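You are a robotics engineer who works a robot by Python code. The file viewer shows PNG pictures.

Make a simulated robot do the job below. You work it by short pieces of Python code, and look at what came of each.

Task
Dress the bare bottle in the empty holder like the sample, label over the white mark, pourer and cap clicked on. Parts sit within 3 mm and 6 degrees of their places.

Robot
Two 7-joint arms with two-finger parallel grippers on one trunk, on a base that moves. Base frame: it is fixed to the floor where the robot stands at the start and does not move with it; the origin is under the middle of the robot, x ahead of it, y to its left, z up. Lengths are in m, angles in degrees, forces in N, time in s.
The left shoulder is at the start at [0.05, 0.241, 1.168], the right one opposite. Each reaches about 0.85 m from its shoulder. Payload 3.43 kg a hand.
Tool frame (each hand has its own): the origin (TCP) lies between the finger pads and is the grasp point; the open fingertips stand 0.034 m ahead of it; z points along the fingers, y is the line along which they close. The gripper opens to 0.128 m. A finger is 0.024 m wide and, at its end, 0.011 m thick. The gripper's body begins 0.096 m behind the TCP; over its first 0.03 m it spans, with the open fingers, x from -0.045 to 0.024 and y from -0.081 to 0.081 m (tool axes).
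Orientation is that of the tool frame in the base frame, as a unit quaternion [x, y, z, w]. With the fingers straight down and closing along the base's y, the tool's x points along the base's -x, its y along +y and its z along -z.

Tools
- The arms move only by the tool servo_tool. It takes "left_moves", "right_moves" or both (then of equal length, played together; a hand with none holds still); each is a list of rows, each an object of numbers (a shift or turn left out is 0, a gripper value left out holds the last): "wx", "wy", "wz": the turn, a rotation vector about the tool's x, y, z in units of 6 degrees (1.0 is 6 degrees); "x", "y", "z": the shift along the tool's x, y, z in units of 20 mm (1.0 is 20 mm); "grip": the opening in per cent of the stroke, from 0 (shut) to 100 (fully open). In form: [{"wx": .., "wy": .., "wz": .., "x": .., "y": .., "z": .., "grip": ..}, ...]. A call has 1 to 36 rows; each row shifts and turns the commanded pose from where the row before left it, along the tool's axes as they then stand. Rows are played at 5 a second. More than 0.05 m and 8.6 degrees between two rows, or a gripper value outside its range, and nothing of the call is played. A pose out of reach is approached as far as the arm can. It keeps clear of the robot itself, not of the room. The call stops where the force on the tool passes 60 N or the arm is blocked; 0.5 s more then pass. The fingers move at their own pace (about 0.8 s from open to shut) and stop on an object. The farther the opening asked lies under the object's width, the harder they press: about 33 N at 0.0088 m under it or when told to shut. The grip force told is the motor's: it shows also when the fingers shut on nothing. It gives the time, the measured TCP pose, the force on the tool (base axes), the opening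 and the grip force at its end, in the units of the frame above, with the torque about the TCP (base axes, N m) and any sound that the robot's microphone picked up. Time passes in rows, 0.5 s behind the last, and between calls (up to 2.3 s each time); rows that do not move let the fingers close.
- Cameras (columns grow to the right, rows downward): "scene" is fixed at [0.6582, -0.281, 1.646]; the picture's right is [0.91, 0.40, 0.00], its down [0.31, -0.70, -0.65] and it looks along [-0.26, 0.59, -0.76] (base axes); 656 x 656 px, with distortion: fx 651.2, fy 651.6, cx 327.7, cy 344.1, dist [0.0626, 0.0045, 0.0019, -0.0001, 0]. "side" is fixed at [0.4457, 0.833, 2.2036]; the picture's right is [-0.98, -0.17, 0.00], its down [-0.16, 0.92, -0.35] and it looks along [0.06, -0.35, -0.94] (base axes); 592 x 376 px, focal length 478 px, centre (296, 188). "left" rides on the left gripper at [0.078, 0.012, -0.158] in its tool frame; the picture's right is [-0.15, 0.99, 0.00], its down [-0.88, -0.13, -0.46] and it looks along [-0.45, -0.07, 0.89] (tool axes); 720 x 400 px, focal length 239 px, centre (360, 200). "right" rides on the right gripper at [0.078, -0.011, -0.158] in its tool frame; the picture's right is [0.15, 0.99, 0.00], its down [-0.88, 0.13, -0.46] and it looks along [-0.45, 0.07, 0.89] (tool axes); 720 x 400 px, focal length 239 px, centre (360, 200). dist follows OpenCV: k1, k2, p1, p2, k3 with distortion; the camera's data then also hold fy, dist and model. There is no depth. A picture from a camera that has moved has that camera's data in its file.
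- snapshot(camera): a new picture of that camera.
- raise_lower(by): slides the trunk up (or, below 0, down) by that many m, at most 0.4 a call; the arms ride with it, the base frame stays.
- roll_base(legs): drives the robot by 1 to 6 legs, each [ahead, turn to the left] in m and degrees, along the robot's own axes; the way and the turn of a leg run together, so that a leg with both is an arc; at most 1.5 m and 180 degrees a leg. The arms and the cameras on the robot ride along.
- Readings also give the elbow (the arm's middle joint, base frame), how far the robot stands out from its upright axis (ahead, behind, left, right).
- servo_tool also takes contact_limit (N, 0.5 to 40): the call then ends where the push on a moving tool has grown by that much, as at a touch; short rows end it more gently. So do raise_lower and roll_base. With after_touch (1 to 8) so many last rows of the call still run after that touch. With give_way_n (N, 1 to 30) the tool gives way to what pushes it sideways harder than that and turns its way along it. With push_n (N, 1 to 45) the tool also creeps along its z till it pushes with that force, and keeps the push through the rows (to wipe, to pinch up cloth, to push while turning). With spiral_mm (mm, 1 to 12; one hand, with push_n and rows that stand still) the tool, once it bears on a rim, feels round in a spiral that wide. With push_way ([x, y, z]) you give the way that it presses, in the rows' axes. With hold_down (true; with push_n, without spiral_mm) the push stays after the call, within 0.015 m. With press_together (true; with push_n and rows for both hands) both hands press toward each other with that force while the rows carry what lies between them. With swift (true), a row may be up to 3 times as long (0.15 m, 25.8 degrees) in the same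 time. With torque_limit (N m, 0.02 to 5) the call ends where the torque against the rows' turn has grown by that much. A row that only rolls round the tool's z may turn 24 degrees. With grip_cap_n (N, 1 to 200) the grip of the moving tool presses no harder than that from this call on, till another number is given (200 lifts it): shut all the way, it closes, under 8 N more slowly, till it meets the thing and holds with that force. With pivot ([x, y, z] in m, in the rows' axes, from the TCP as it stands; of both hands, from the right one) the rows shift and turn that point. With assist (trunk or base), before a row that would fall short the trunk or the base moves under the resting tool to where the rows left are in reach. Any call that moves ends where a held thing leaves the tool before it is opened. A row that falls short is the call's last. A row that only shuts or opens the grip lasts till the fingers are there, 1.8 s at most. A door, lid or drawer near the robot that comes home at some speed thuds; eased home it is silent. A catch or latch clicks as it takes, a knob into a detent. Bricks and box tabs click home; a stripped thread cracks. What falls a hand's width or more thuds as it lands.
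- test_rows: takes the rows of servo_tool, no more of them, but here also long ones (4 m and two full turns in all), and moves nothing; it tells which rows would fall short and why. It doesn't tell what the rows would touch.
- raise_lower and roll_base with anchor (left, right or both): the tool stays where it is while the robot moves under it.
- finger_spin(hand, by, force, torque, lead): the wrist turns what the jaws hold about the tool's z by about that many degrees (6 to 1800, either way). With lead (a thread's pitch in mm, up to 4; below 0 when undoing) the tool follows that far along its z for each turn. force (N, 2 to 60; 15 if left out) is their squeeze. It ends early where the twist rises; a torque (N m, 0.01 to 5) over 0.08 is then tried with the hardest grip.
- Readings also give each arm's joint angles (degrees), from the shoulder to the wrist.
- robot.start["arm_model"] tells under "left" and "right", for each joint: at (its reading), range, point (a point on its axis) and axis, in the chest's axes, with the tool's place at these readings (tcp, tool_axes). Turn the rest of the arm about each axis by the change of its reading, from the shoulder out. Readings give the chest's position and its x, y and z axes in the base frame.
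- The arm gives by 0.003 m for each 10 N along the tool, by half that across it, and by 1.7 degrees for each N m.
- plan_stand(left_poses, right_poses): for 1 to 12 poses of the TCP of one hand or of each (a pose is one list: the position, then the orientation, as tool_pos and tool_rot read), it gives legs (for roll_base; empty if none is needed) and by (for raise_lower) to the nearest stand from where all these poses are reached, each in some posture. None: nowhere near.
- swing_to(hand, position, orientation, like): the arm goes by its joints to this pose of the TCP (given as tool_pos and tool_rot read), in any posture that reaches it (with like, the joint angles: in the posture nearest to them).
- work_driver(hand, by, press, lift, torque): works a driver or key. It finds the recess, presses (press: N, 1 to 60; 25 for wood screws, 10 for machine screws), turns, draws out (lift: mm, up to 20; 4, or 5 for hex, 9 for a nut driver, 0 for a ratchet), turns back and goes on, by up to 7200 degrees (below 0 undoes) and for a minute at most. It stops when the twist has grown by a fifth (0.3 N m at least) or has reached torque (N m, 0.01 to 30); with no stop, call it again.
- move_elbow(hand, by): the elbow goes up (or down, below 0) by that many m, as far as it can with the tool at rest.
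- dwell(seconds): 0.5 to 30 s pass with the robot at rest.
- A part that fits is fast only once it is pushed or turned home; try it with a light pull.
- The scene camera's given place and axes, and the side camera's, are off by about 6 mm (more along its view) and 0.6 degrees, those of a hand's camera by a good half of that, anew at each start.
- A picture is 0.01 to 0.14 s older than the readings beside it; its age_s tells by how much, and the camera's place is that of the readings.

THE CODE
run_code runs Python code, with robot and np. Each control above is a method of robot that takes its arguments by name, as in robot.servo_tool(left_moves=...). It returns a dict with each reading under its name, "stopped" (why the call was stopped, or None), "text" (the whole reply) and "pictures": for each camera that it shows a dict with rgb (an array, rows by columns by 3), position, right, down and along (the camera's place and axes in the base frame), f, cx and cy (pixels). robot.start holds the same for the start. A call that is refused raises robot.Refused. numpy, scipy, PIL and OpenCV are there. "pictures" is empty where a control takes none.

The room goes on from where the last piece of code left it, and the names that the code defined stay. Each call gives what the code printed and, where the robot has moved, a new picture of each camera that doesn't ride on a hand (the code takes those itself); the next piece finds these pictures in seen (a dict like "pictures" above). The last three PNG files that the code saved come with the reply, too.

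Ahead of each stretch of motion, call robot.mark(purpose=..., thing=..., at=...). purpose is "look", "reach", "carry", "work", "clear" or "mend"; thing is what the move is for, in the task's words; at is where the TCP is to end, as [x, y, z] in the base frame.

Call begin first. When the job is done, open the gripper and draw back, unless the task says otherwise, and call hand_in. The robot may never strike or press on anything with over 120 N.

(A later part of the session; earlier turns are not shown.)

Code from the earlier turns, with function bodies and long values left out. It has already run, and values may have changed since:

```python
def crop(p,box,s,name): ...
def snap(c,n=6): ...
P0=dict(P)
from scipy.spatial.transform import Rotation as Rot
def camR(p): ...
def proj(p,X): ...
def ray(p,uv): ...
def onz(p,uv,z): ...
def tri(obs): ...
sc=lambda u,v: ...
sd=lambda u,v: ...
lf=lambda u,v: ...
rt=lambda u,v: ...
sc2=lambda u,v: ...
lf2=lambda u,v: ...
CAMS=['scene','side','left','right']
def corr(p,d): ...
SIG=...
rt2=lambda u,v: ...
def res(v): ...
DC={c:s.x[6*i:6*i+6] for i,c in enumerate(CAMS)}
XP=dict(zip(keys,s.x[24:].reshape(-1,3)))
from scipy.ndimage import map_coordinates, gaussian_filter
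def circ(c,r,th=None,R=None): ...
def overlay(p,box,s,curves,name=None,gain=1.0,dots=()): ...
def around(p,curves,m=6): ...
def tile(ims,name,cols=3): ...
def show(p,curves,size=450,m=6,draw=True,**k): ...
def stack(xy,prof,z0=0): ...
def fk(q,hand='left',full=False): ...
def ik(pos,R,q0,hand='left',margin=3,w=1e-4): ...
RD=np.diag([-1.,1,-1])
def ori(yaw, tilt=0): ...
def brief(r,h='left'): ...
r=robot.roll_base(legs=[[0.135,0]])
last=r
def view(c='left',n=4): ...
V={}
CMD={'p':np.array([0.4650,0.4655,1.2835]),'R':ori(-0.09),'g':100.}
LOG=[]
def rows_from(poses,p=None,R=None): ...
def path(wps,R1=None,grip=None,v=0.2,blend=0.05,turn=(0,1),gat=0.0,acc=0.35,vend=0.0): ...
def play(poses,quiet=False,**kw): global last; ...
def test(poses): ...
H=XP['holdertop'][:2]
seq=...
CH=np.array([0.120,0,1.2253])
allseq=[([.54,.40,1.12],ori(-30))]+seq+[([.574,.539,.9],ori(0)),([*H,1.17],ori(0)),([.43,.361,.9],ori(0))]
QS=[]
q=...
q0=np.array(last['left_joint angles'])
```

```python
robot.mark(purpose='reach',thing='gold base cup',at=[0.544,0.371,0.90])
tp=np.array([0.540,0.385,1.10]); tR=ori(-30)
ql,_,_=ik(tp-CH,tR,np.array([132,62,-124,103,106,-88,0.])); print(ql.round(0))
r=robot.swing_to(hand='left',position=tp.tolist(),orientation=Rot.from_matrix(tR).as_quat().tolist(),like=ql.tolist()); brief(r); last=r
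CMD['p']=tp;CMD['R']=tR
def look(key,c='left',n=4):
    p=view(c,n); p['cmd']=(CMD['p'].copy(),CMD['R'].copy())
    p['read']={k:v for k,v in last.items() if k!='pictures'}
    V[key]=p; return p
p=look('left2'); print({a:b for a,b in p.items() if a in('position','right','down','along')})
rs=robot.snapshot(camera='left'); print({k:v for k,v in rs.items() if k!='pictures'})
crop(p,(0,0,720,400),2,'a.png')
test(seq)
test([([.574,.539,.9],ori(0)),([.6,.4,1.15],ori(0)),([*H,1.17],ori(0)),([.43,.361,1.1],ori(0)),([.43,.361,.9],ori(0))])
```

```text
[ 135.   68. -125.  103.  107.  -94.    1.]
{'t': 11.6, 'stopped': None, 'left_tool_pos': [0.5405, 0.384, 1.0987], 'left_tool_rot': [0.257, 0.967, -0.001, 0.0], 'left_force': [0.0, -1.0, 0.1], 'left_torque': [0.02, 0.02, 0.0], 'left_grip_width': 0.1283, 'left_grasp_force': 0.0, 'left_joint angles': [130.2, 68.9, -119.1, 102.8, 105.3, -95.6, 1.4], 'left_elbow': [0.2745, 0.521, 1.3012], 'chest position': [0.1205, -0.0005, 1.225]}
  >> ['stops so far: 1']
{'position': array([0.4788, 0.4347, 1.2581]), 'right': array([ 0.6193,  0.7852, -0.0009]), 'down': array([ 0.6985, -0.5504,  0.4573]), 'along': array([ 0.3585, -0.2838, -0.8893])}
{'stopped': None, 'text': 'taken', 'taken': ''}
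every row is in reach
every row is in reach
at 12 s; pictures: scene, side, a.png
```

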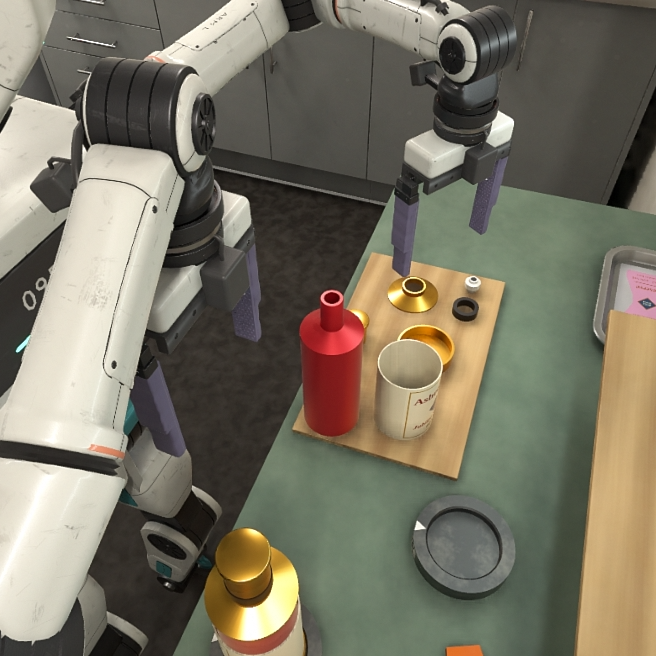

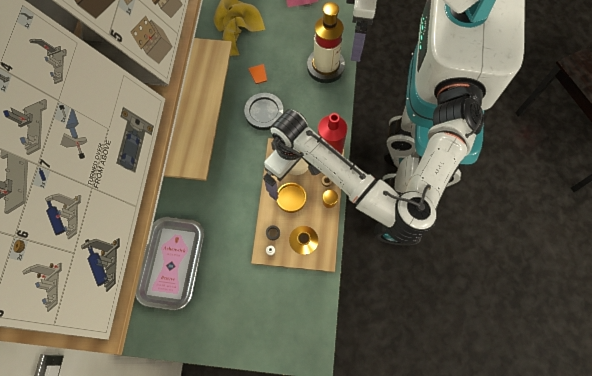

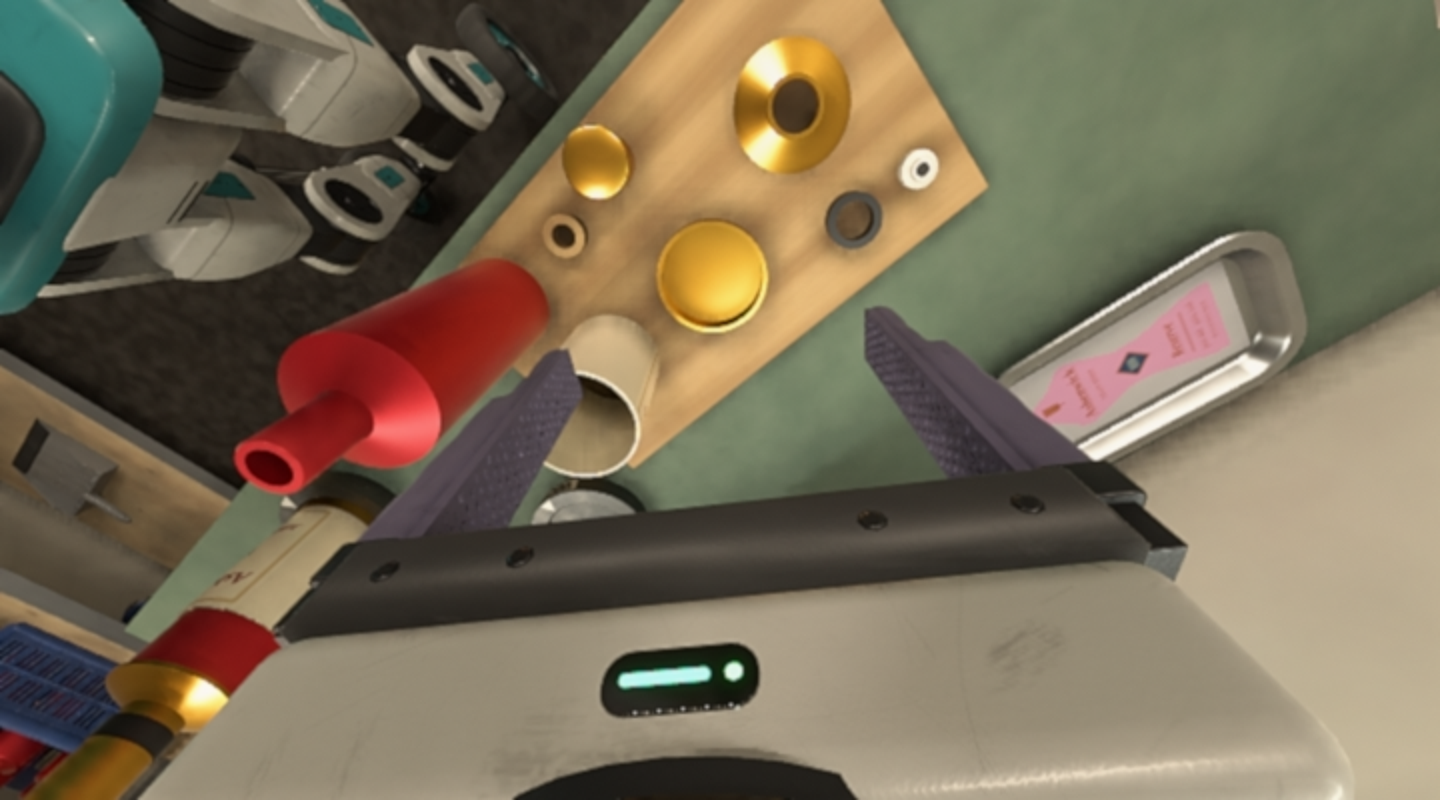

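```python
from scipy.sparse import lil_matrix
PAR={}; PRI={}
def par(k,v,s): PAR[k]=float(v); PRI[k]=(float(v),float(s))
for c in CAMS:
    for i in range(6): par(f'cam_{c}_{i}',0,SIG[c][i]); PAR[f'cam_{c}_{i}']=DC[c][i]
par('zb',0.8554,.01)
for o,k in dict(ring='ringtop',cork='cork',bot='bottletop',slv='sleevetop',bas='basetop',sho='shtop',pou='pourtop',cap='captop',hol='holdertop',sam='samplecap').items():
    par(o+'_x',XP[k][0],.01); par(o+'_y',XP[k][1],.01)
for k,v in dict(ring_ro=.0205,ring_ri=.0145,ring_h=.013,cork_ro=.016,cork_ri=.009,cork_h=.014,bot_r=.0395,bot_hb=.182,bot_rn=.014,bot_ri=.0085,bot_h=.2417,
   slv_r=.0415,slv_h=.1205,bas_ro=.045,bas_h=.02,bas_ri=.041,sho_ro=.042,sho_e=.001,sho_ri=.015,sho_h=.023,pou_rh=.0045,pou_h=.027,pou_rf=.013,pou_hf=.021,
   cap_rt=.0215,cap_ht=.044,cap_r=.019,hol_ro=.062,hol_z=.8705,zt=.848,brd_x=.5178,brd_y=.3749,brd_w=.119,brd_l=.1993,hol_ri=.044).items(): par(k,v,.002)
par('brd_a',np.radians(3.9),.02)
def addview(k):
    if V[k]['name'] in('left','right') and f'v_{k}_0' not in PAR:
        for i in range(6): par(f'v_{k}_{i}',0,.0005 if i<3 else np.radians(.08))
def cam(k,A=None):
    A=PAR if A is None else A; p=V[k] if isinstance(k,str) else k
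    d=np.array([A[f"cam_{p['name']}_{i}"] for i in range(6)])
    if isinstance(k,str) and f'v_{k}_0' in PAR: d=d+np.array([A[f'v_{k}_{i}'] for i in range(6)])
    return corr(p,d)
def C(o,z,r): 
    def f(A,th): return circ([A[o+'_x'],A[o+'_y'],sum(A[t] if isinstance(t,str) else t for t in z)],A[r],th)
    return f
def brd(side):
    def f(A,t):
        t=(t/np.pi-1)*0.97; a=A['brd_a']; ex=np.array([np.cos(a),np.sin(a),0]); ey=np.array([-np.sin(a),np.cos(a),0]); c=np.array([A['brd_x'],A['brd_y'],A['zb']])
        s=1 if side%2==0 else -1
        return c+s*A['brd_w']*ex+np.outer(t,ey)*A['brd_l']*s if side<2 else c+s*A['brd_l']*ey-np.outer(t,ex)*A['brd_w']*s
    return f
# name:(object,curve,which half (far/near/all), kind)
FE={'ring_to':('ring',C('ring',['zb','ring_h'],'ring_ro'),'far','e'),'ring_bo':('ring',C('ring',['zb'],'ring_ro'),'near','e'),
'ring_ti':('ring',C('ring',['zb','ring_h'],'ring_ri'),'near','e'),'ring_bi':('ring',C('ring',['zb'],'ring_ri'),'far','e'),
'cork_ti':('cork',C('cork',['zb','cork_h'],'cork_ri'),'all','e'),'cork_to':('cork',C('cork',['zb','cork_h'],'cork_ro'),'all','e'),
'bot_m':('bot',C('bot',['zb','bot_h'],'bot_ri'),'all','e'),'bot_t':('bot',C('bot',['zb','bot_h',-.0005],'bot_rn'),'far','e'),
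'bot_s':('bot',C('bot',['zb','bot_hb'],'bot_r'),'all','e'),'bot_b':('bot',C('bot',['zb',.002],'bot_r'),'near','e'),
'slv_t':('slv',C('slv',['zb','slv_h'],'slv_r'),'all','r'),
'bas_t':('bas',C('bas',['zb','bas_h'],'bas_ro'),'far','e'),
'sho_b':('sho',C('sho',['zb','sho_e'],'sho_ro'),'all','e'),'sho_t':('sho',C('sho',['zb','sho_h'],'sho_ri'),'all','e'),
'pou_t':('pou',C('pou',['zb','pou_h'],'pou_rh'),'all','e'),'pou_f':('pou',C('pou',['zb','pou_hf'],'pou_rf'),'far','e'),
'cap_t':('cap',C('cap',['zb','cap_ht'],'cap_rt'),'far','e'),'cap_b':('cap',C('cap',['zb'],'cap_r'),'near','e'),
'hol_t':('hol',C('hol',['hol_z'],'hol_ro'),'all','e'),'sam_t':('sam',C('sam',['hol_z'],'hol_ro'),'all','e')}
for i in range(4): FE[f'brd{i}']=('brd',brd(i),'far','e')
def solids(A):
    z=A['zb']
    return {'ring':[(z,z+A['ring_h'],A['ring_ri'],A['ring_ro'])],'cork':[(z,z+A['cork_h'],A['cork_ri'],A['cork_ro'])],
    'bot':[(z,z+A['bot_hb'],0,A['bot_r']),(z,z+A['bot_hb']+.008,0,.026),(z,z+A['bot_h']-.001,0,A['bot_rn'])],'slv':[(z,z+A['slv_h']-.001,0,A['slv_r'])],
    'bas':[(z,z+A['bas_h']-.001,0,A['bas_ro'])],'sho':[(z,z+A['sho_h']-.001,0,.019)],'cap':[(z,z+.043,0,A['cap_r']),(z+.038,z+.043,0,A['cap_rt'])],'sam':[(.87,1.05,0,.046),(.87,1.13,0,.024)]}
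GONE={}   # view -> objects no longer at their first place
EXTRA={}  # view -> extra occluding cylinders (x,y,z0,z1,r)
CAMT={'left':np.array([.078,.012,-.158]),'right':np.array([.078,-.011,-.158])}
def visible(k,X,obj):
    p=cam(k); c=p['position']; ok=np.ones(len(X),bool)
    D=c-X; L=np.linalg.norm(D,axis=1); D=D/L[:,None]
    t=np.r_[np.arange(.002,.04,.001),np.arange(.04,.9,.003)]
    Y=X[:,None]+D[:,None]*np.minimum(t[None],L[:,None]-.01)[...,None]
    for o,ss in solids(PAR).items():
        if o in GONE.get(k,()): continue
        m=-.0003 if o==obj else .005
        rho=np.hypot(Y[...,0]-PAR[o+'_x'],Y[...,1]-PAR[o+'_y'])
        for z0,z1,ri,ro in ss: ok&=~((Y[...,2]>z0-m)&(Y[...,2]<z1+m)&(rho>ri-m)&(rho<ro+m)).any(1)
    for x,y,z0,z1,r_ in EXTRA.get(k,()):
        ok&=~((Y[...,2]>z0)&(Y[...,2]<z1)&(np.hypot(Y[...,0]-x,Y[...,1]-y)<r_)).any(1)
    if V[k]['name'] in CAMT:
        n=V[k]['name']; Rt=camR(V[k]).T@camR(P0[n])@RD
        T=(Y-V[k]['position'])@Rt+CAMT[n]; w=V[k].get('read',{}).get(n+'_grip_width',.128)/2
        ok&=~((abs(T[...,0])<.018)&(abs(T[...,1])>w-.005)&(abs(T[...,1])<w+.022)&(T[...,2]<.039)).any(1)
        ok&=~((T[...,0]<.027)&(abs(T[...,1])<.088)&(T[...,2]<-.08)).any(1)
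    uv=proj(p,X); h,w=p['rgb'].shape[:2]
    return ok&(uv[:,0]>5)&(uv[:,0]<w-5)&(uv[:,1]>5)&(uv[:,1]<h-5)&(((X-c)@p['along'])>0.02)
def edge_search(img,uv,n,kind='e',w=2.0,thr=6):
    s=np.arange(-w-.5,w+.51,.125); pos=uv[:,None]+n[:,None]*s[None,:,None]-0.5
    I=np.stack([map_coordinates(img[...,c],[pos[...,1],pos[...,0]],order=3,prefilter=False,mode='nearest') for c in range(3)],-1)
    if kind=='e': g=np.linalg.norm(I[:,8:]-I[:,:-8],axis=-1)
    elif kind=='r': g=I.mean(-1)[:,4:-4]; g=g-g.min(1,keepdims=True)
    elif kind=='v': g=-I.mean(-1)[:,4:-4]; g=g-g.min(1,keepdims=True)
    else: g=(I[:,8:]-I[:,:-8])@np.array(kind)
    s=s[4:-4]; j=g.argmax(1); ok=(j>0)&(j<len(s)-1)&(g.max(1)>thr); j=np.clip(j,1,len(s)-2); i=np.arange(len(j))
    a,b,c=g[i,j-1],g[i,j],g[i,j+1]; off=s[j]+.125*np.clip(0.5*(a-c)/(a-2*b+c-1e-9),-1,1)
    return uv+n*off[:,None],ok
SKIP=set(); POINTS=[]
def collect(views,w):
    obs=[]
    for k in views:
        addview(k); p=cam(k)
        for fn,(o,f,half,kind) in FE.items():
            if o in GONE.get(k,()) or (k,fn) in SKIP or (k,o) in SKIP: continue
            X=f(PAR,np.linspace(0,2*np.pi,30))
            if (((X-p['position'])@p['along'])<0.03).any(): continue
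            N=int(np.clip(np.linalg.norm(np.diff(proj(p,X),axis=0),axis=1).sum()/2.5,10,60))
            th=(np.arange(N)+.5)*2*np.pi/N; X=f(PAR,th); T=f(PAR,th+1e-3)-X
            out=np.cross(T,[0,0,1]); out/=np.linalg.norm(out,axis=1)[:,None]
            D=p['position']-X; D/=np.linalg.norm(D,axis=1)[:,None]; fac=(out*D).sum(1)
            ok=visible(k,X,o)&({'far':fac<0,'near':fac>0.03,'all':fac>-9}[half])
            if ok.sum()<3: continue
            th=th[ok]; uv=proj(p,X[ok]); t2=proj(p,X[ok]+T[ok])-uv; n=np.stack([-t2[:,1],t2[:,0]],1); n/=np.linalg.norm(n,axis=1)[:,None]
            e,ok=edge_search(p['rgbf'],uv,n,kind,w)
            if ok.sum()>=3: obs.append((k,fn,th[ok],e[ok],n[ok]))
    return obs
class Rec(dict):
    def __getitem__(s,k): s.used.add(k); return dict.__getitem__(s,k)
def solve(obs,it=4,sig=.3):
    global COV,NAMES
    NAMES=list(PAR); ix={k:i for i,k in enumerate(NAMES)}
    fns=[(lambda A,k=k,fn=fn,th=th,e=e,n=n:((proj(cam(k,A),FE[fn][1](A,th))-e)*n).sum(1),True) for k,fn,th,e,n in obs]+[(f,False) for f in POINTS]
    for _ in range(it):
        Hs=np.diag([1/PRI[k][1]**2 for k in NAMES]); g=np.array([(PAR[k]-PRI[k][0])/PRI[k][1]**2 for k in NAMES]); rr=[]
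        for m,(f,edge) in enumerate(fns):
            A=Rec(PAR); A.used=set(); r0=f(A); us=list(A.used); J=np.zeros((len(r0),len(us)))
            for j,u in enumerate(us):
                A[u]=PAR[u]+1e-6; J[:,j]=(f(A)-r0)/1e-6; A[u]=PAR[u]
            if edge:
                n=obs[m][4]; W=np.linalg.inv(np.diag(sig**2*(1+(r0/.5)**2))+.2**2+.1**2*n@n.T); rr.append(r0)
            else: W=np.eye(len(r0))
            ii=[ix[u] for u in us]; Hs[np.ix_(ii,ii)]+=J.T@W@J; g[ii]+=J.T@W@r0
        COV=np.linalg.inv(Hs); d=-COV@g
        for k,x in zip(NAMES,d): PAR[k]+=x
    return np.median(abs(np.concatenate(rr)))
def report(pre=None):
    sd_=dict(zip(NAMES,np.sqrt(np.diag(COV))))
    print('; '.join(f'{k} {PAR[k]*1000:.1f}({sd_[k]*1000:.1f})' for k in NAMES if (k.startswith(pre) if pre else not k.startswith('v_'))))
VIEWS=['scene0','side0','left0','right0','left1','right1','left2']
for w in [3,2,1.5]:
    obs=collect(VIEWS,w); print(len(obs),solve(obs,3))
report()
def dbg(k,box,s,name): return overlay(cam(k),box,s,[FE[f][1](PAR,np.linspace(0,2*np.pi,121)) for kk,f,*_ in obs if kk==k],name,dots=[e for kk,f,th,e,n in obs if kk==k])
dbg('left2',(100,0,510,280),3.5,'a.png'); dbg('scene0',(280,240,530,610),3.5,'b.png')
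crop(V['left2'],(260,140,470,220),7,'c.png')
```

```text
122 0.15305239486549582
122 0.14569278972321836
124 0.14579434153903534
cam_scene_0 3.1(1.6); cam_scene_1 1.3(1.4); cam_scene_2 -1.5(2.2); cam_scene_3 -2.5(0.9); cam_scene_4 8.0(1.4); cam_scene_5 13.5(1.6); cam_side_0 -0.4(2.2); cam_side_1 -1.1(2.1); cam_side_2 0.3(3.1); cam_side_3 -1.4(1.4); cam_side_4 -3.1(1.5); cam_side_5 7.6(2.0); cam_left_0 -0.3(1.0); cam_left_1 1.5(1.1); cam_left_2 -1.7(1.6); cam_left_3 -3.6(1.1); cam_left_4 1.0(1.4); cam_left_5 -3.0(2.0); cam_right_0 2.8(1.1); cam_right_1 -1.9(1.1); cam_right_2 0.2(1.6); cam_right_3 -0.8(1.3); cam_right_4 -0.2(1.5); cam_right_5 -6.1(2.0); zb 856.5(1.6); ring_x 579.9(1.1); ring_y 485.9(1.1); cork_x 449.4(1.0); cork_y 300.4(0.9); bot_x 455.5(0.9); bot_y 213.7(0.9); slv_x 551.3(1.0); slv_y 252.4(0.9); bas_x 543.7(1.0); bas_y 373.6(1.0); sho_x 488.8(1.1); sho_y 490.4(1.1); pou_x 576.4(1.2); pou_y 539.7(1.2); cap_x 432.0(1.0); cap_y 362.2(0.9); hol_x 682.2(1.1); hol_y 95.2(1.1); sam_x 512.6(1.2); sam_y -109.9(1.2); ring_ro 20.5(0.2); ring_ri 14.7(0.2); ring_h 13.4(0.4); cork_ro 15.9(0.2); cork_ri 8.8(0.2); cork_h 13.0(0.7); bot_r 39.7(0.1); bot_hb 183.7(0.5); bot_rn 13.5(0.1); bot_ri 9.0(0.1); bot_h 240.8(0.6); slv_r 41.4(0.2); slv_h 118.5(0.4); bas_ro 44.2(0.3); bas_h 15.7(0.5); bas_ri 41.0(2.0); sho_ro 42.3(0.2); sho_e 1.9(0.3); sho_ri 15.6(0.2); sho_h 23.7(0.3); pou_rh 3.9(0.2); pou_h 26.0(0.4); pou_rf 12.9(0.2); pou_hf 20.6(0.6); cap_rt 22.4(0.2); cap_ht 42.9(0.5); cap_r 18.6(0.2); hol_ro 61.9(0.2); hol_z 870.3(1.5); zt 848.0(2.0); brd_x 519.3(1.0); brd_y 375.1(1.0); brd_w 119.2(0.3); brd_l 199.0(0.6); hol_ri 44.0(2.0); brd_a 66.4(2.1)
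at 12 s; pictures: a.png, b.png, c.png
```

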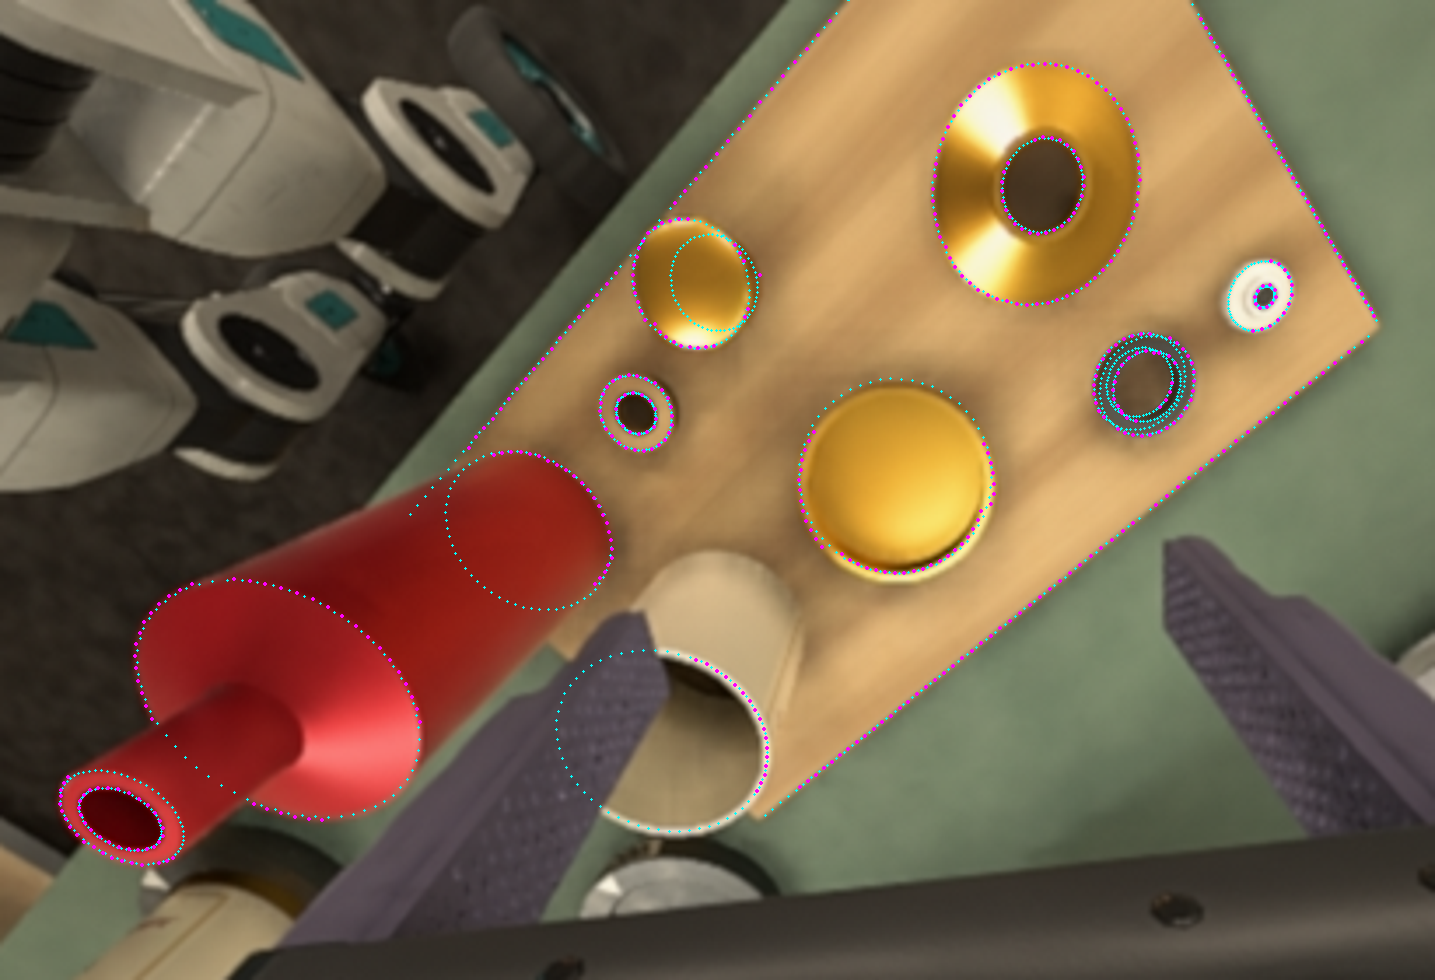

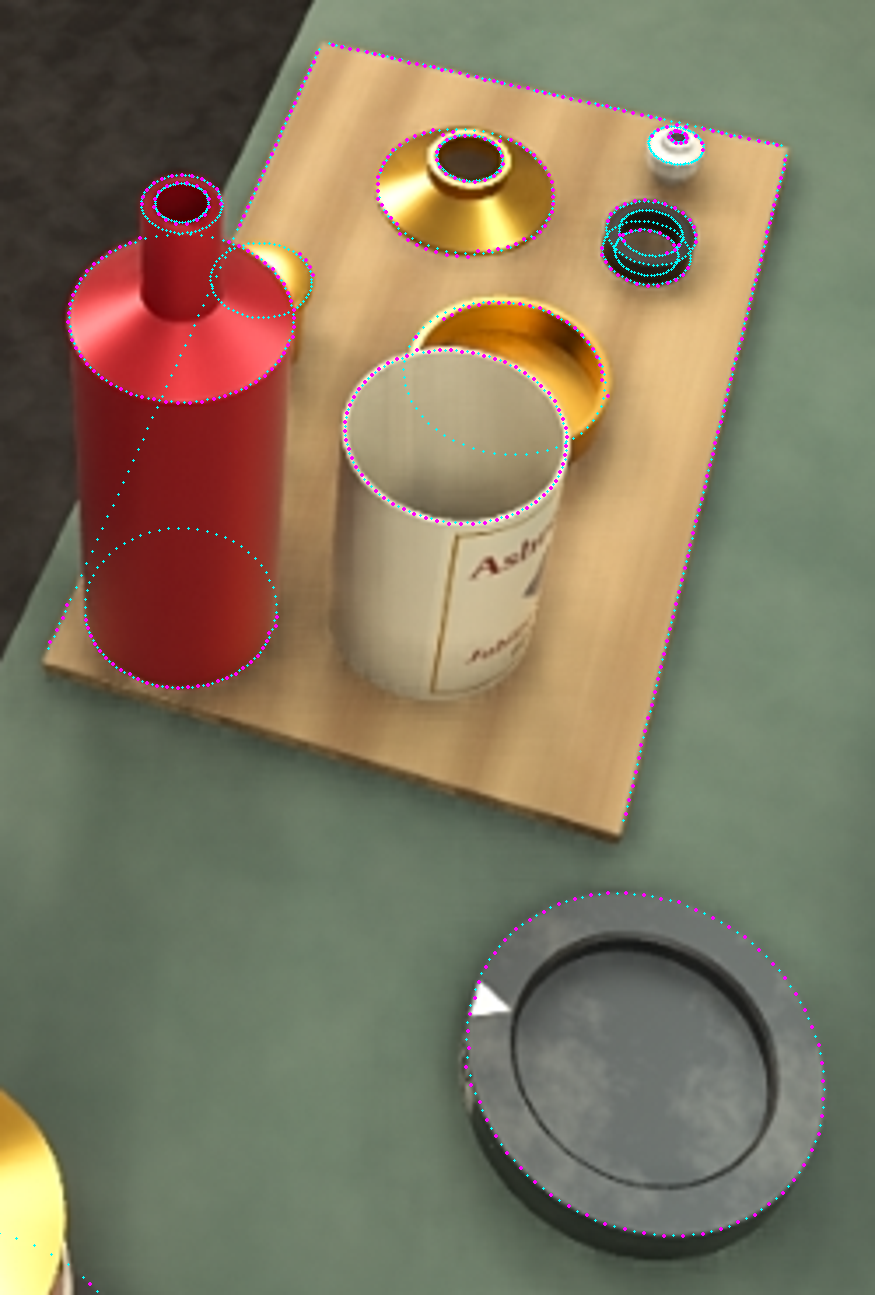

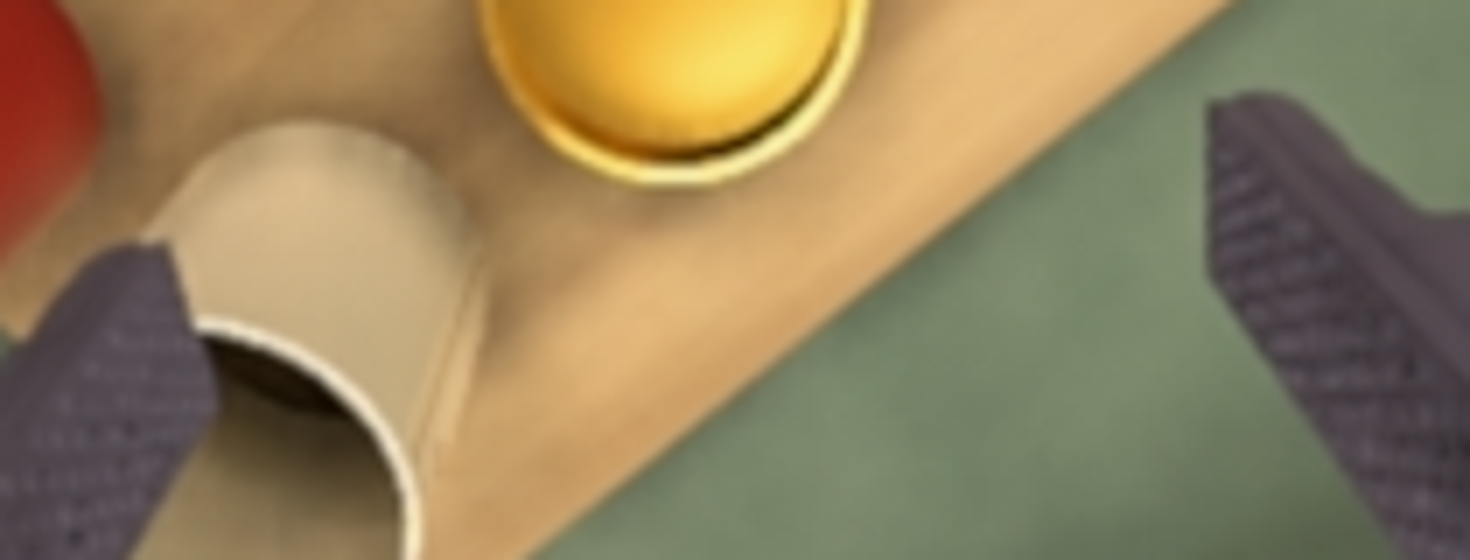

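```python
RCT={'left':camR(P0['left'])@RD}   # camera axes (rows) in the tool frame
def toolcam(A=None):
    A=PAR if A is None else A
    p={'position':CAMT['left'],'f':239.3,'cx':360.,'cy':200.}; p['right'],p['down'],p['along']=RCT['left']
    return corr(p,np.array([A[f'cam_left_{i}'] for i in range(6)]))
par('fin_w',.012,.0007); par('fin_z',.034,.0005); par('fin_y',.0641,.0003); par('fin_x0',0,.0003); par('fin_y0',0,.0003)
FUV=np.array([[432.3,154.4],[432.4,179.3],[284.0,174.4],[291.6,197.9]])
def ffin(A):
    X=np.array([[s*A['fin_w']+A['fin_x0'],t*A['fin_y']+A['fin_y0'],A['fin_z']] for t in(1,-1) for s in(1,-1)])
    return ((proj(toolcam(A),X)-FUV)/0.4).ravel()
print(ffin(PAR)*.4)
POINTS[:]=[ffin]
def fuse(k,wc=1.0):
    p=V[k]
    if 'raw' not in p: p['raw']=(p['position'].copy(),camR(p))
    pos,Rc=p['raw']; Rt=Rc.T@RCT['left']; rd=p['read']
    ps=np.array([pos-Rt@CAMT['left'],rd['left_tool_pos'],p['cmd'][0]]); w=np.array([1,1,wc])
    tp=(ps*w[:,None]).sum(0)/w.sum()
    Rm=Rot.from_matrix([Rt,Rot.from_quat(rd['left_tool_rot']).as_matrix(),p['cmd'][1]]).mean([1,.5,wc*.5+1e-6]).as_matrix()
    p['tool']=(tp,Rm); p['position']=tp+Rm@CAMT['left']; p['right'],p['down'],p['along']=RCT['left']@Rm.T
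    print(k,'cam-,read- minus cmd (mm)',((ps[:2]-ps[2])*1000).round(1).tolist(),np.degrees(Rot.from_matrix(Rt@p['cmd'][1].T).as_rotvec()).round(2))
fuse('left2')
FE['bas_t']=('bas',C('bas',['zb','bas_h'],'bas_rm'),'far','r'); par('bas_rm',.0435,.002); par('bas_h',.021,.003); par('bas_ro',.0425,.002)
PAR['bas_x']=.5455;PAR['bas_y']=.372
for w in [2.5,1.5]:
    obs=collect(VIEWS,w); print(len(obs),solve(obs,3))
report(); print(ffin(PAR)*.4)
def XY(o): return np.array([PAR[o+'_x'],PAR[o+'_y']])
zb=PAR['zb']
bas=stack(XY('bas'),[(0,.042),(PAR['bas_h'],.045),(PAR['bas_h'],.0415),(.005,.040)],zb)
tile([show(cam(k),bas,470) for k in ['scene0','left2','left0']]+[show(cam(k),bas,470,draw=False) for k in ['scene0','side0','right0']],'a.png')
hz=PAR['hol_z']
hol=stack(XY('hol'),[(-.02,.062),(0,.062),(0,.0445),(-.002,.043),(-.008,.043)],hz)
tile([show(cam('scene0'),hol,700,gain=1.6),show(cam('scene0'),hol,700,gain=1.6,draw=False)],'b.png')
sam=stack(XY('sam'),[(0,.062),(0,.0445),(.012,.045)],hz)
tile([show(cam(k),sam,600,gain=1.5,draw=False) for k in ['right0','right1','left0','left1']],'c.png',2)
```

```text
[ 1.41702647 -0.34594397  1.37659464  1.22372322  0.16441853  0.22240366  0.10258417  1.14936002]
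left2 cam-,read- minus cmd (mm) [[0.5, 0.1, 0.2], [0.5, -1.0, -1.3]] [-0.12 -0.01  0.09]
119 0.13779307820711176
123 0.1349395084028267
cam_scene_0 3.0(1.3); cam_scene_1 0.9(1.2); cam_scene_2 -3.2(1.8); cam_scene_3 -2.4(0.9); cam_scene_4 8.2(1.2); cam_scene_5 13.5(1.3); cam_side_0 -0.7(2.0); cam_side_1 -1.1(1.9); cam_side_2 -2.6(2.3); cam_side_3 -1.4(1.4); cam_side_4 -3.0(1.4); cam_side_5 7.7(1.7); cam_left_0 0.3(0.4); cam_left_1 2.1(0.4); cam_left_2 -3.1(1.0); cam_left_3 -3.3(1.1); cam_left_4 1.0(1.3); cam_left_5 -2.9(1.5); cam_right_0 2.5(1.0); cam_right_1 -1.5(0.9); cam_right_2 -1.0(1.1); cam_right_3 -0.5(1.3); cam_right_4 -0.1(1.4); cam_right_5 -6.0(1.7); zb 857.0(1.2); ring_x 580.1(0.6); ring_y 486.4(0.6); cork_x 449.4(0.6); cork_y 300.6(0.6); bot_x 455.5(0.6); bot_y 213.8(0.6); slv_x 551.4(0.6); slv_y 252.6(0.6); bas_x 546.1(0.6); bas_y 372.8(0.6); sho_x 488.8(0.6); sho_y 491.0(0.5); pou_x 576.6(0.7); pou_y 540.3(0.6); cap_x 431.9(0.6); cap_y 362.5(0.5); hol_x 682.6(0.9); hol_y 95.1(0.9); sam_x 512.7(1.0); sam_y -110.4(1.1); ring_ro 20.5(0.2); ring_ri 14.7(0.2); ring_h 13.3(0.4); cork_ro 15.9(0.2); cork_ri 8.8(0.2); cork_h 12.6(0.8); bot_r 39.8(0.1); bot_hb 183.9(0.5); bot_rn 13.6(0.1); bot_ri 9.0(0.1); bot_h 241.1(0.5); slv_r 41.4(0.2); slv_h 118.6(0.4); bas_ro 42.5(2.0); bas_h 22.8(0.5); bas_ri 41.0(2.0); sho_ro 42.4(0.2); sho_e 1.9(0.3); sho_ri 15.6(0.2); sho_h 23.6(0.3); pou_rh 3.9(0.2); pou_h 26.0(0.4); pou_rf 12.9(0.2); pou_hf 20.3(0.6); cap_rt 22.4(0.2); cap_ht 42.8(0.5); cap_r 18.7(0.2); hol_ro 62.0(0.2); hol_z 870.8(1.2); zt 848.0(2.0); brd_x 519.4(0.6); brd_y 375.5(0.7); brd_w 119.4(0.3); brd_l 199.3(0.6); hol_ri 44.0(2.0); brd_a 66.3(1.7); fin_w 11.5(0.2); fin_z 34.1(0.5); fin_y 64.0(0.3); fin_x0 0.0(0.3); fin_y0 -0.0(0.3); bas_rm 42.0(0.2)
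[ 0.01731678 -0.23005339  0.04613064  0.15906922  0.19302178  0.15191879 -0.20379069  0.00540463]
at 12 s; pictures: a.png, b.png, c.png
```

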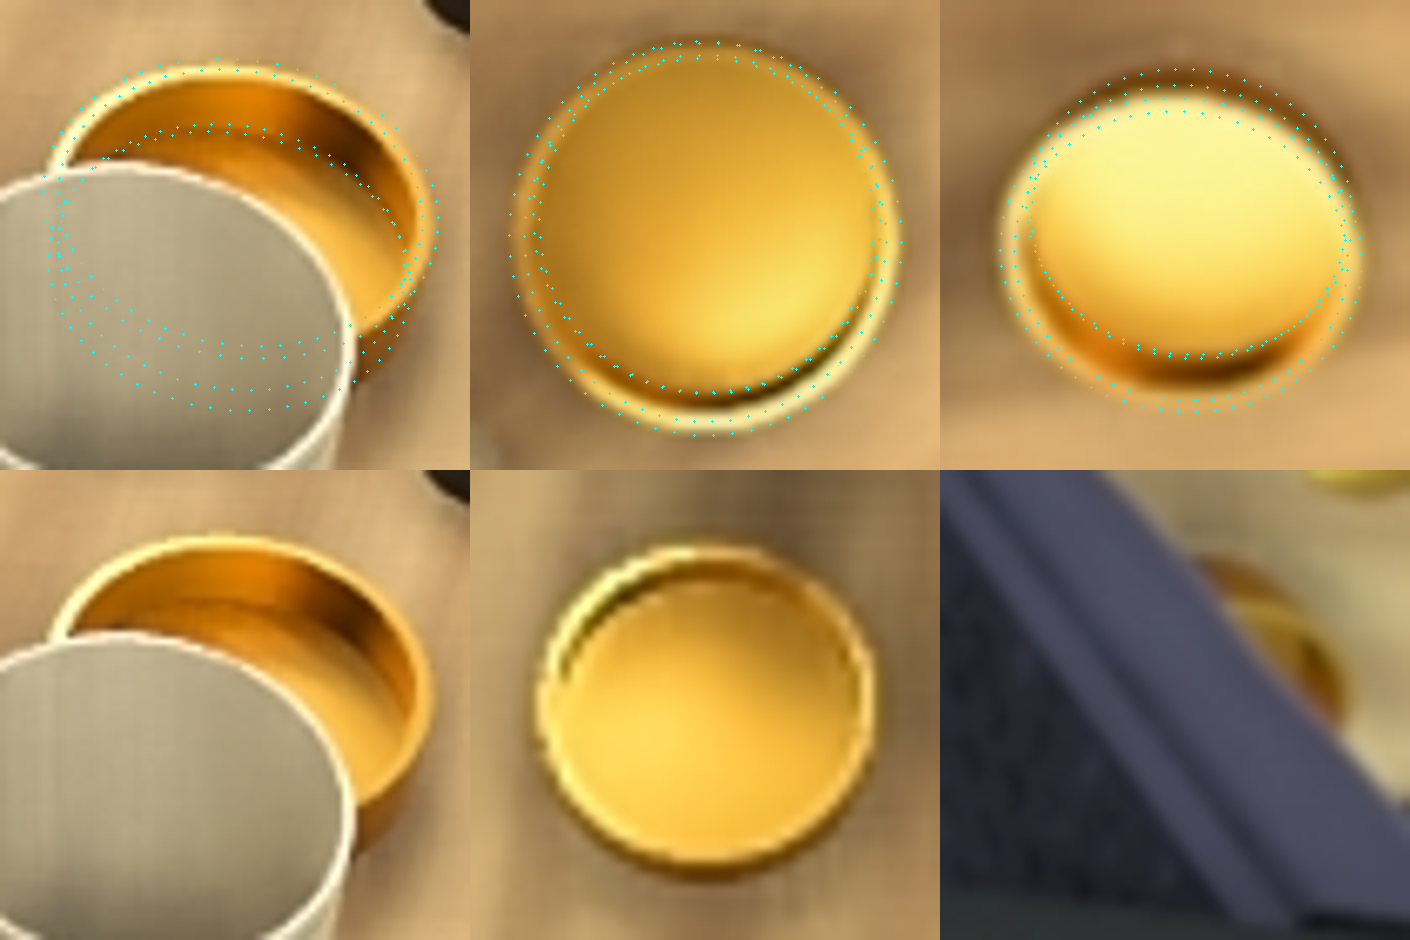

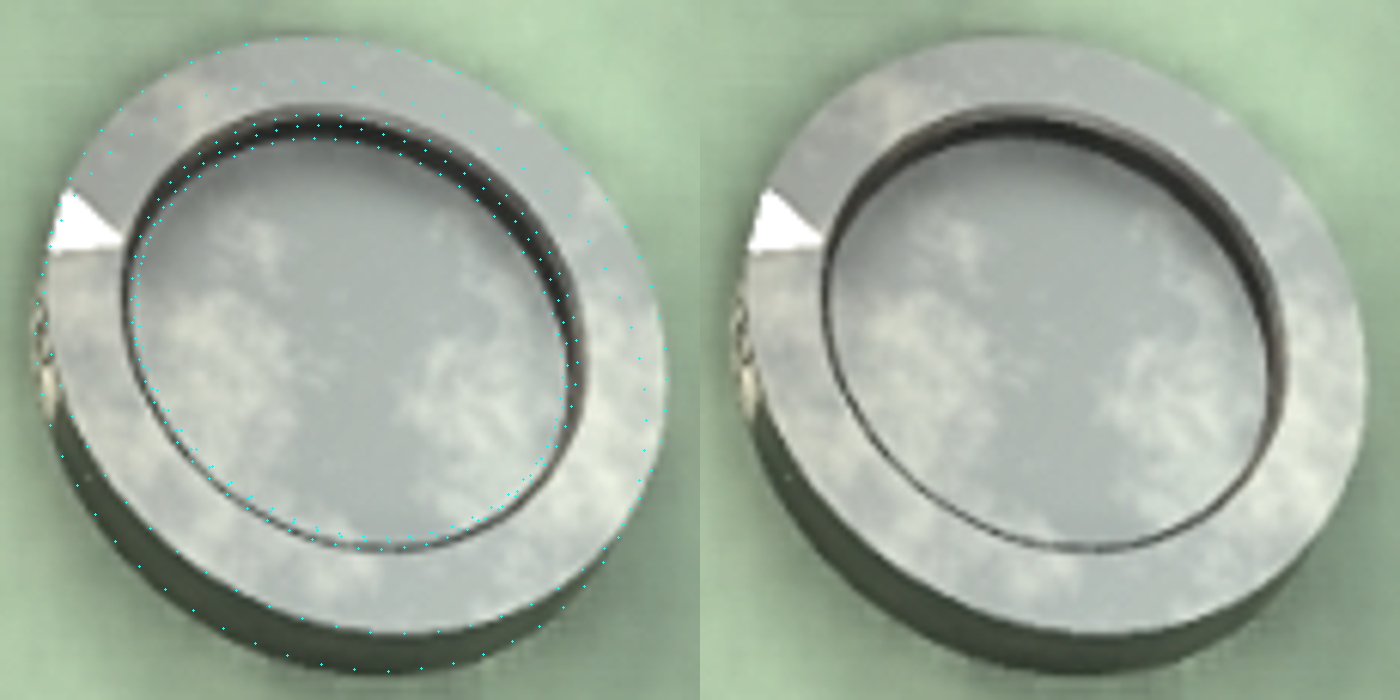

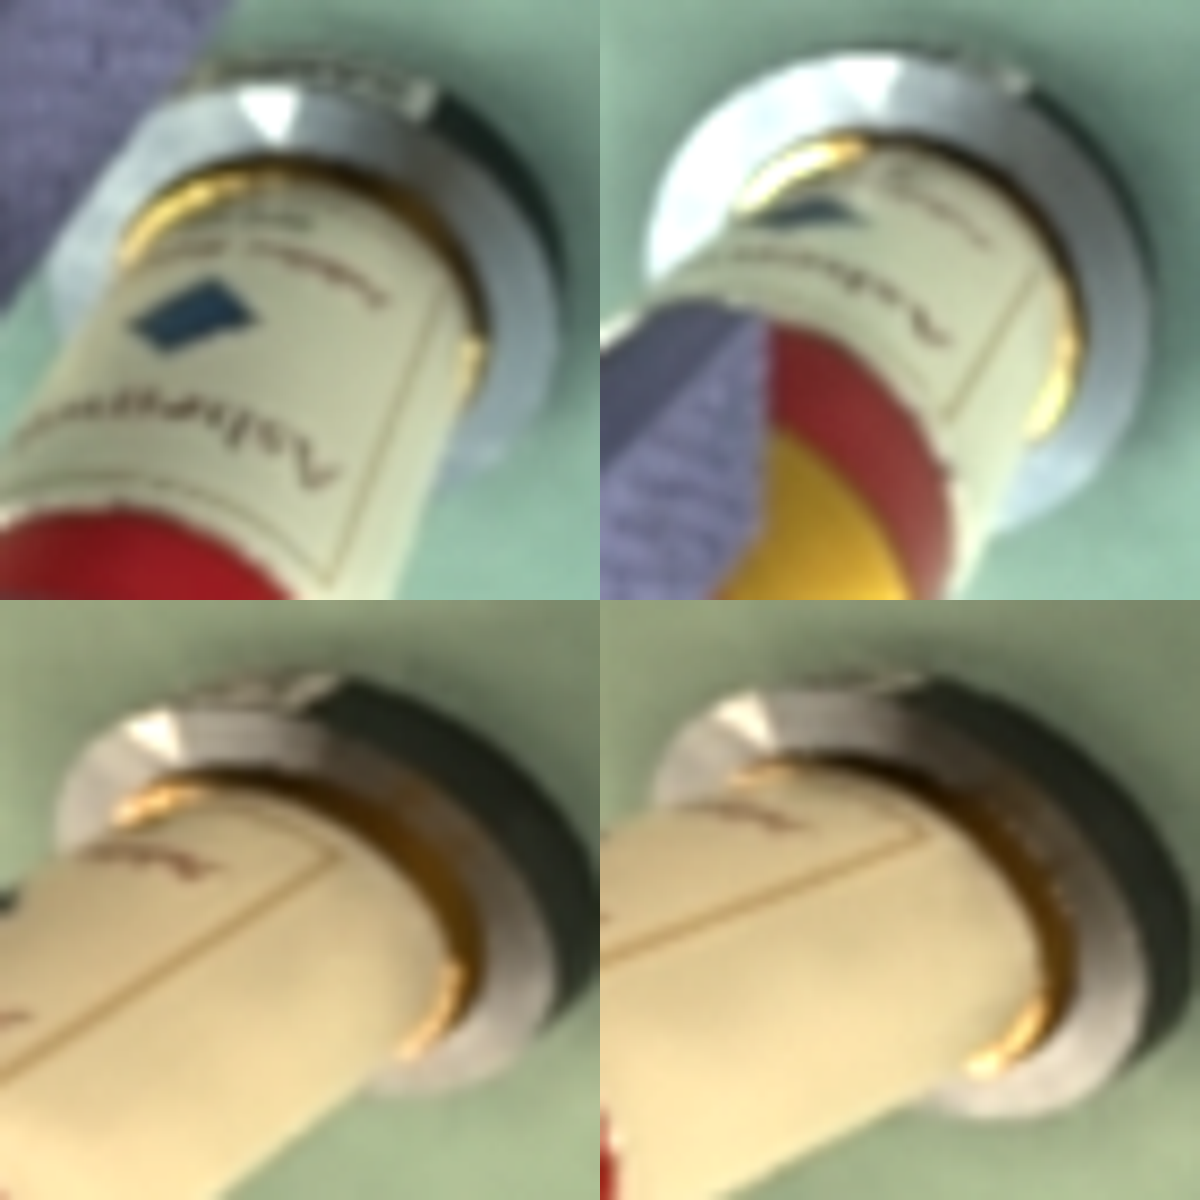

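```python
def hold(g,n=1): return [(CMD['p'].copy(),CMD['R'].copy(),g)]*n
pct=lambda w:w/0.128*100
gb=np.r_[XY('bas'),zb+0.0115+0.034]
robot.mark(purpose='reach',thing='gold base cup',at=gb.tolist())
ps=path([gb+[0,0,.09],gb],grip=pct(.106),v=.18,blend=.06); print(len(ps))
play(ps)
look('left3'); fuse('left3')
r=play(hold(0),grip_cap_n=15)
look('left4'); fuse('left4')
VIEWS+=['left3']
for w in [2.5,1.5]:
    obs=collect(VIEWS,w); print(len(obs),solve(obs,3))
report(('cam_left','zb','bas','hol'))
crop(V['left4'],(160,40,560,280),3.5,'a.png'); dbg('left3',(160,40,560,280),3.5,'b.png')
```

```text
9
{'t': 13.8, 'stopped': None, 'left_tool_pos': [0.5464, 0.3738, 0.9022], 'left_tool_rot': [0.257, 0.967, -0.001, 0.0], 'left_force': [-0.2, 0.3, -0.4], 'left_torque': [-0.03, 0.03, -0.02], 'left_grip_width': 0.106, 'left_grasp_force': 0.0, 'left_joint angles': [102.5, 67.1, -121.6, 103.8, 90.1, -69.3, 5.7], 'left_elbow': [0.3081, 0.519, 1.2425], 'chest position': [0.1203, -0.0006, 1.2248]}
  >> ["left joints allow a turn about the tool's z of: [170.0, -160.0]", 'stops so far: 1']
  cmd [0.5461 0.3728 0.9025] meas-cmd mm [ 0.3  1.  -0.3] deg [-0.11  0.03  0.23]
left3 cam-,read- minus cmd (mm) [[0.5, -1.5, -0.1], [0.3, 1.0, -0.3]] [-0.07  0.01  0.18]
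{'t': 19.2, 'stopped': None, 'left_tool_pos': [0.5464, 0.3739, 0.9021], 'left_tool_rot': [0.26, 0.965, -0.001, 0.001], 'left_force': [0.1, 0.9, -0.3], 'left_torque': [0.04, -0.02, -0.01], 'left_grip_width': 0.0001, 'left_grasp_force': 21.8, 'left_joint angles': [102.5, 67.2, -121.6, 103.9, 90.0, -69.3, 5.2], 'left_elbow': [0.3081, 0.519, 1.2425], 'chest position': [0.1203, -0.0005, 1.2248]}
  >> ["left joints allow a turn about the tool's z of: [170.0, -160.0]", 'stops so far: 1']
  cmd [0.5461 0.3728 0.9025] meas-cmd mm [ 0.3  1.1 -0.4] deg [-0.14 -0.08 -0.16]
left4 cam-,read- minus cmd (mm) [[1.3, -1.5, 1.4], [0.3, 1.1, -0.4]] [-0.1  -0.06 -0.25]
135 0.14325531003236228
139 0.14299955837714545
cam_left_0 0.3(0.4); cam_left_1 2.2(0.4); cam_left_2 -3.2(0.9); cam_left_3 -3.0(0.9); cam_left_4 1.2(1.1); cam_left_5 -3.1(1.5); zb 856.5(1.0); bas_x 546.0(0.5); bas_y 372.8(0.5); hol_x 682.6(0.8); hol_y 95.0(0.7); bas_ro 42.5(2.0); bas_h 22.9(0.4); bas_ri 41.0(2.0); hol_ro 62.0(0.2); hol_z 870.4(1.0); hol_ri 44.0(2.0); bas_rm 42.0(0.2)
at 19 s; pictures: scene, side, a.png, b.png
```

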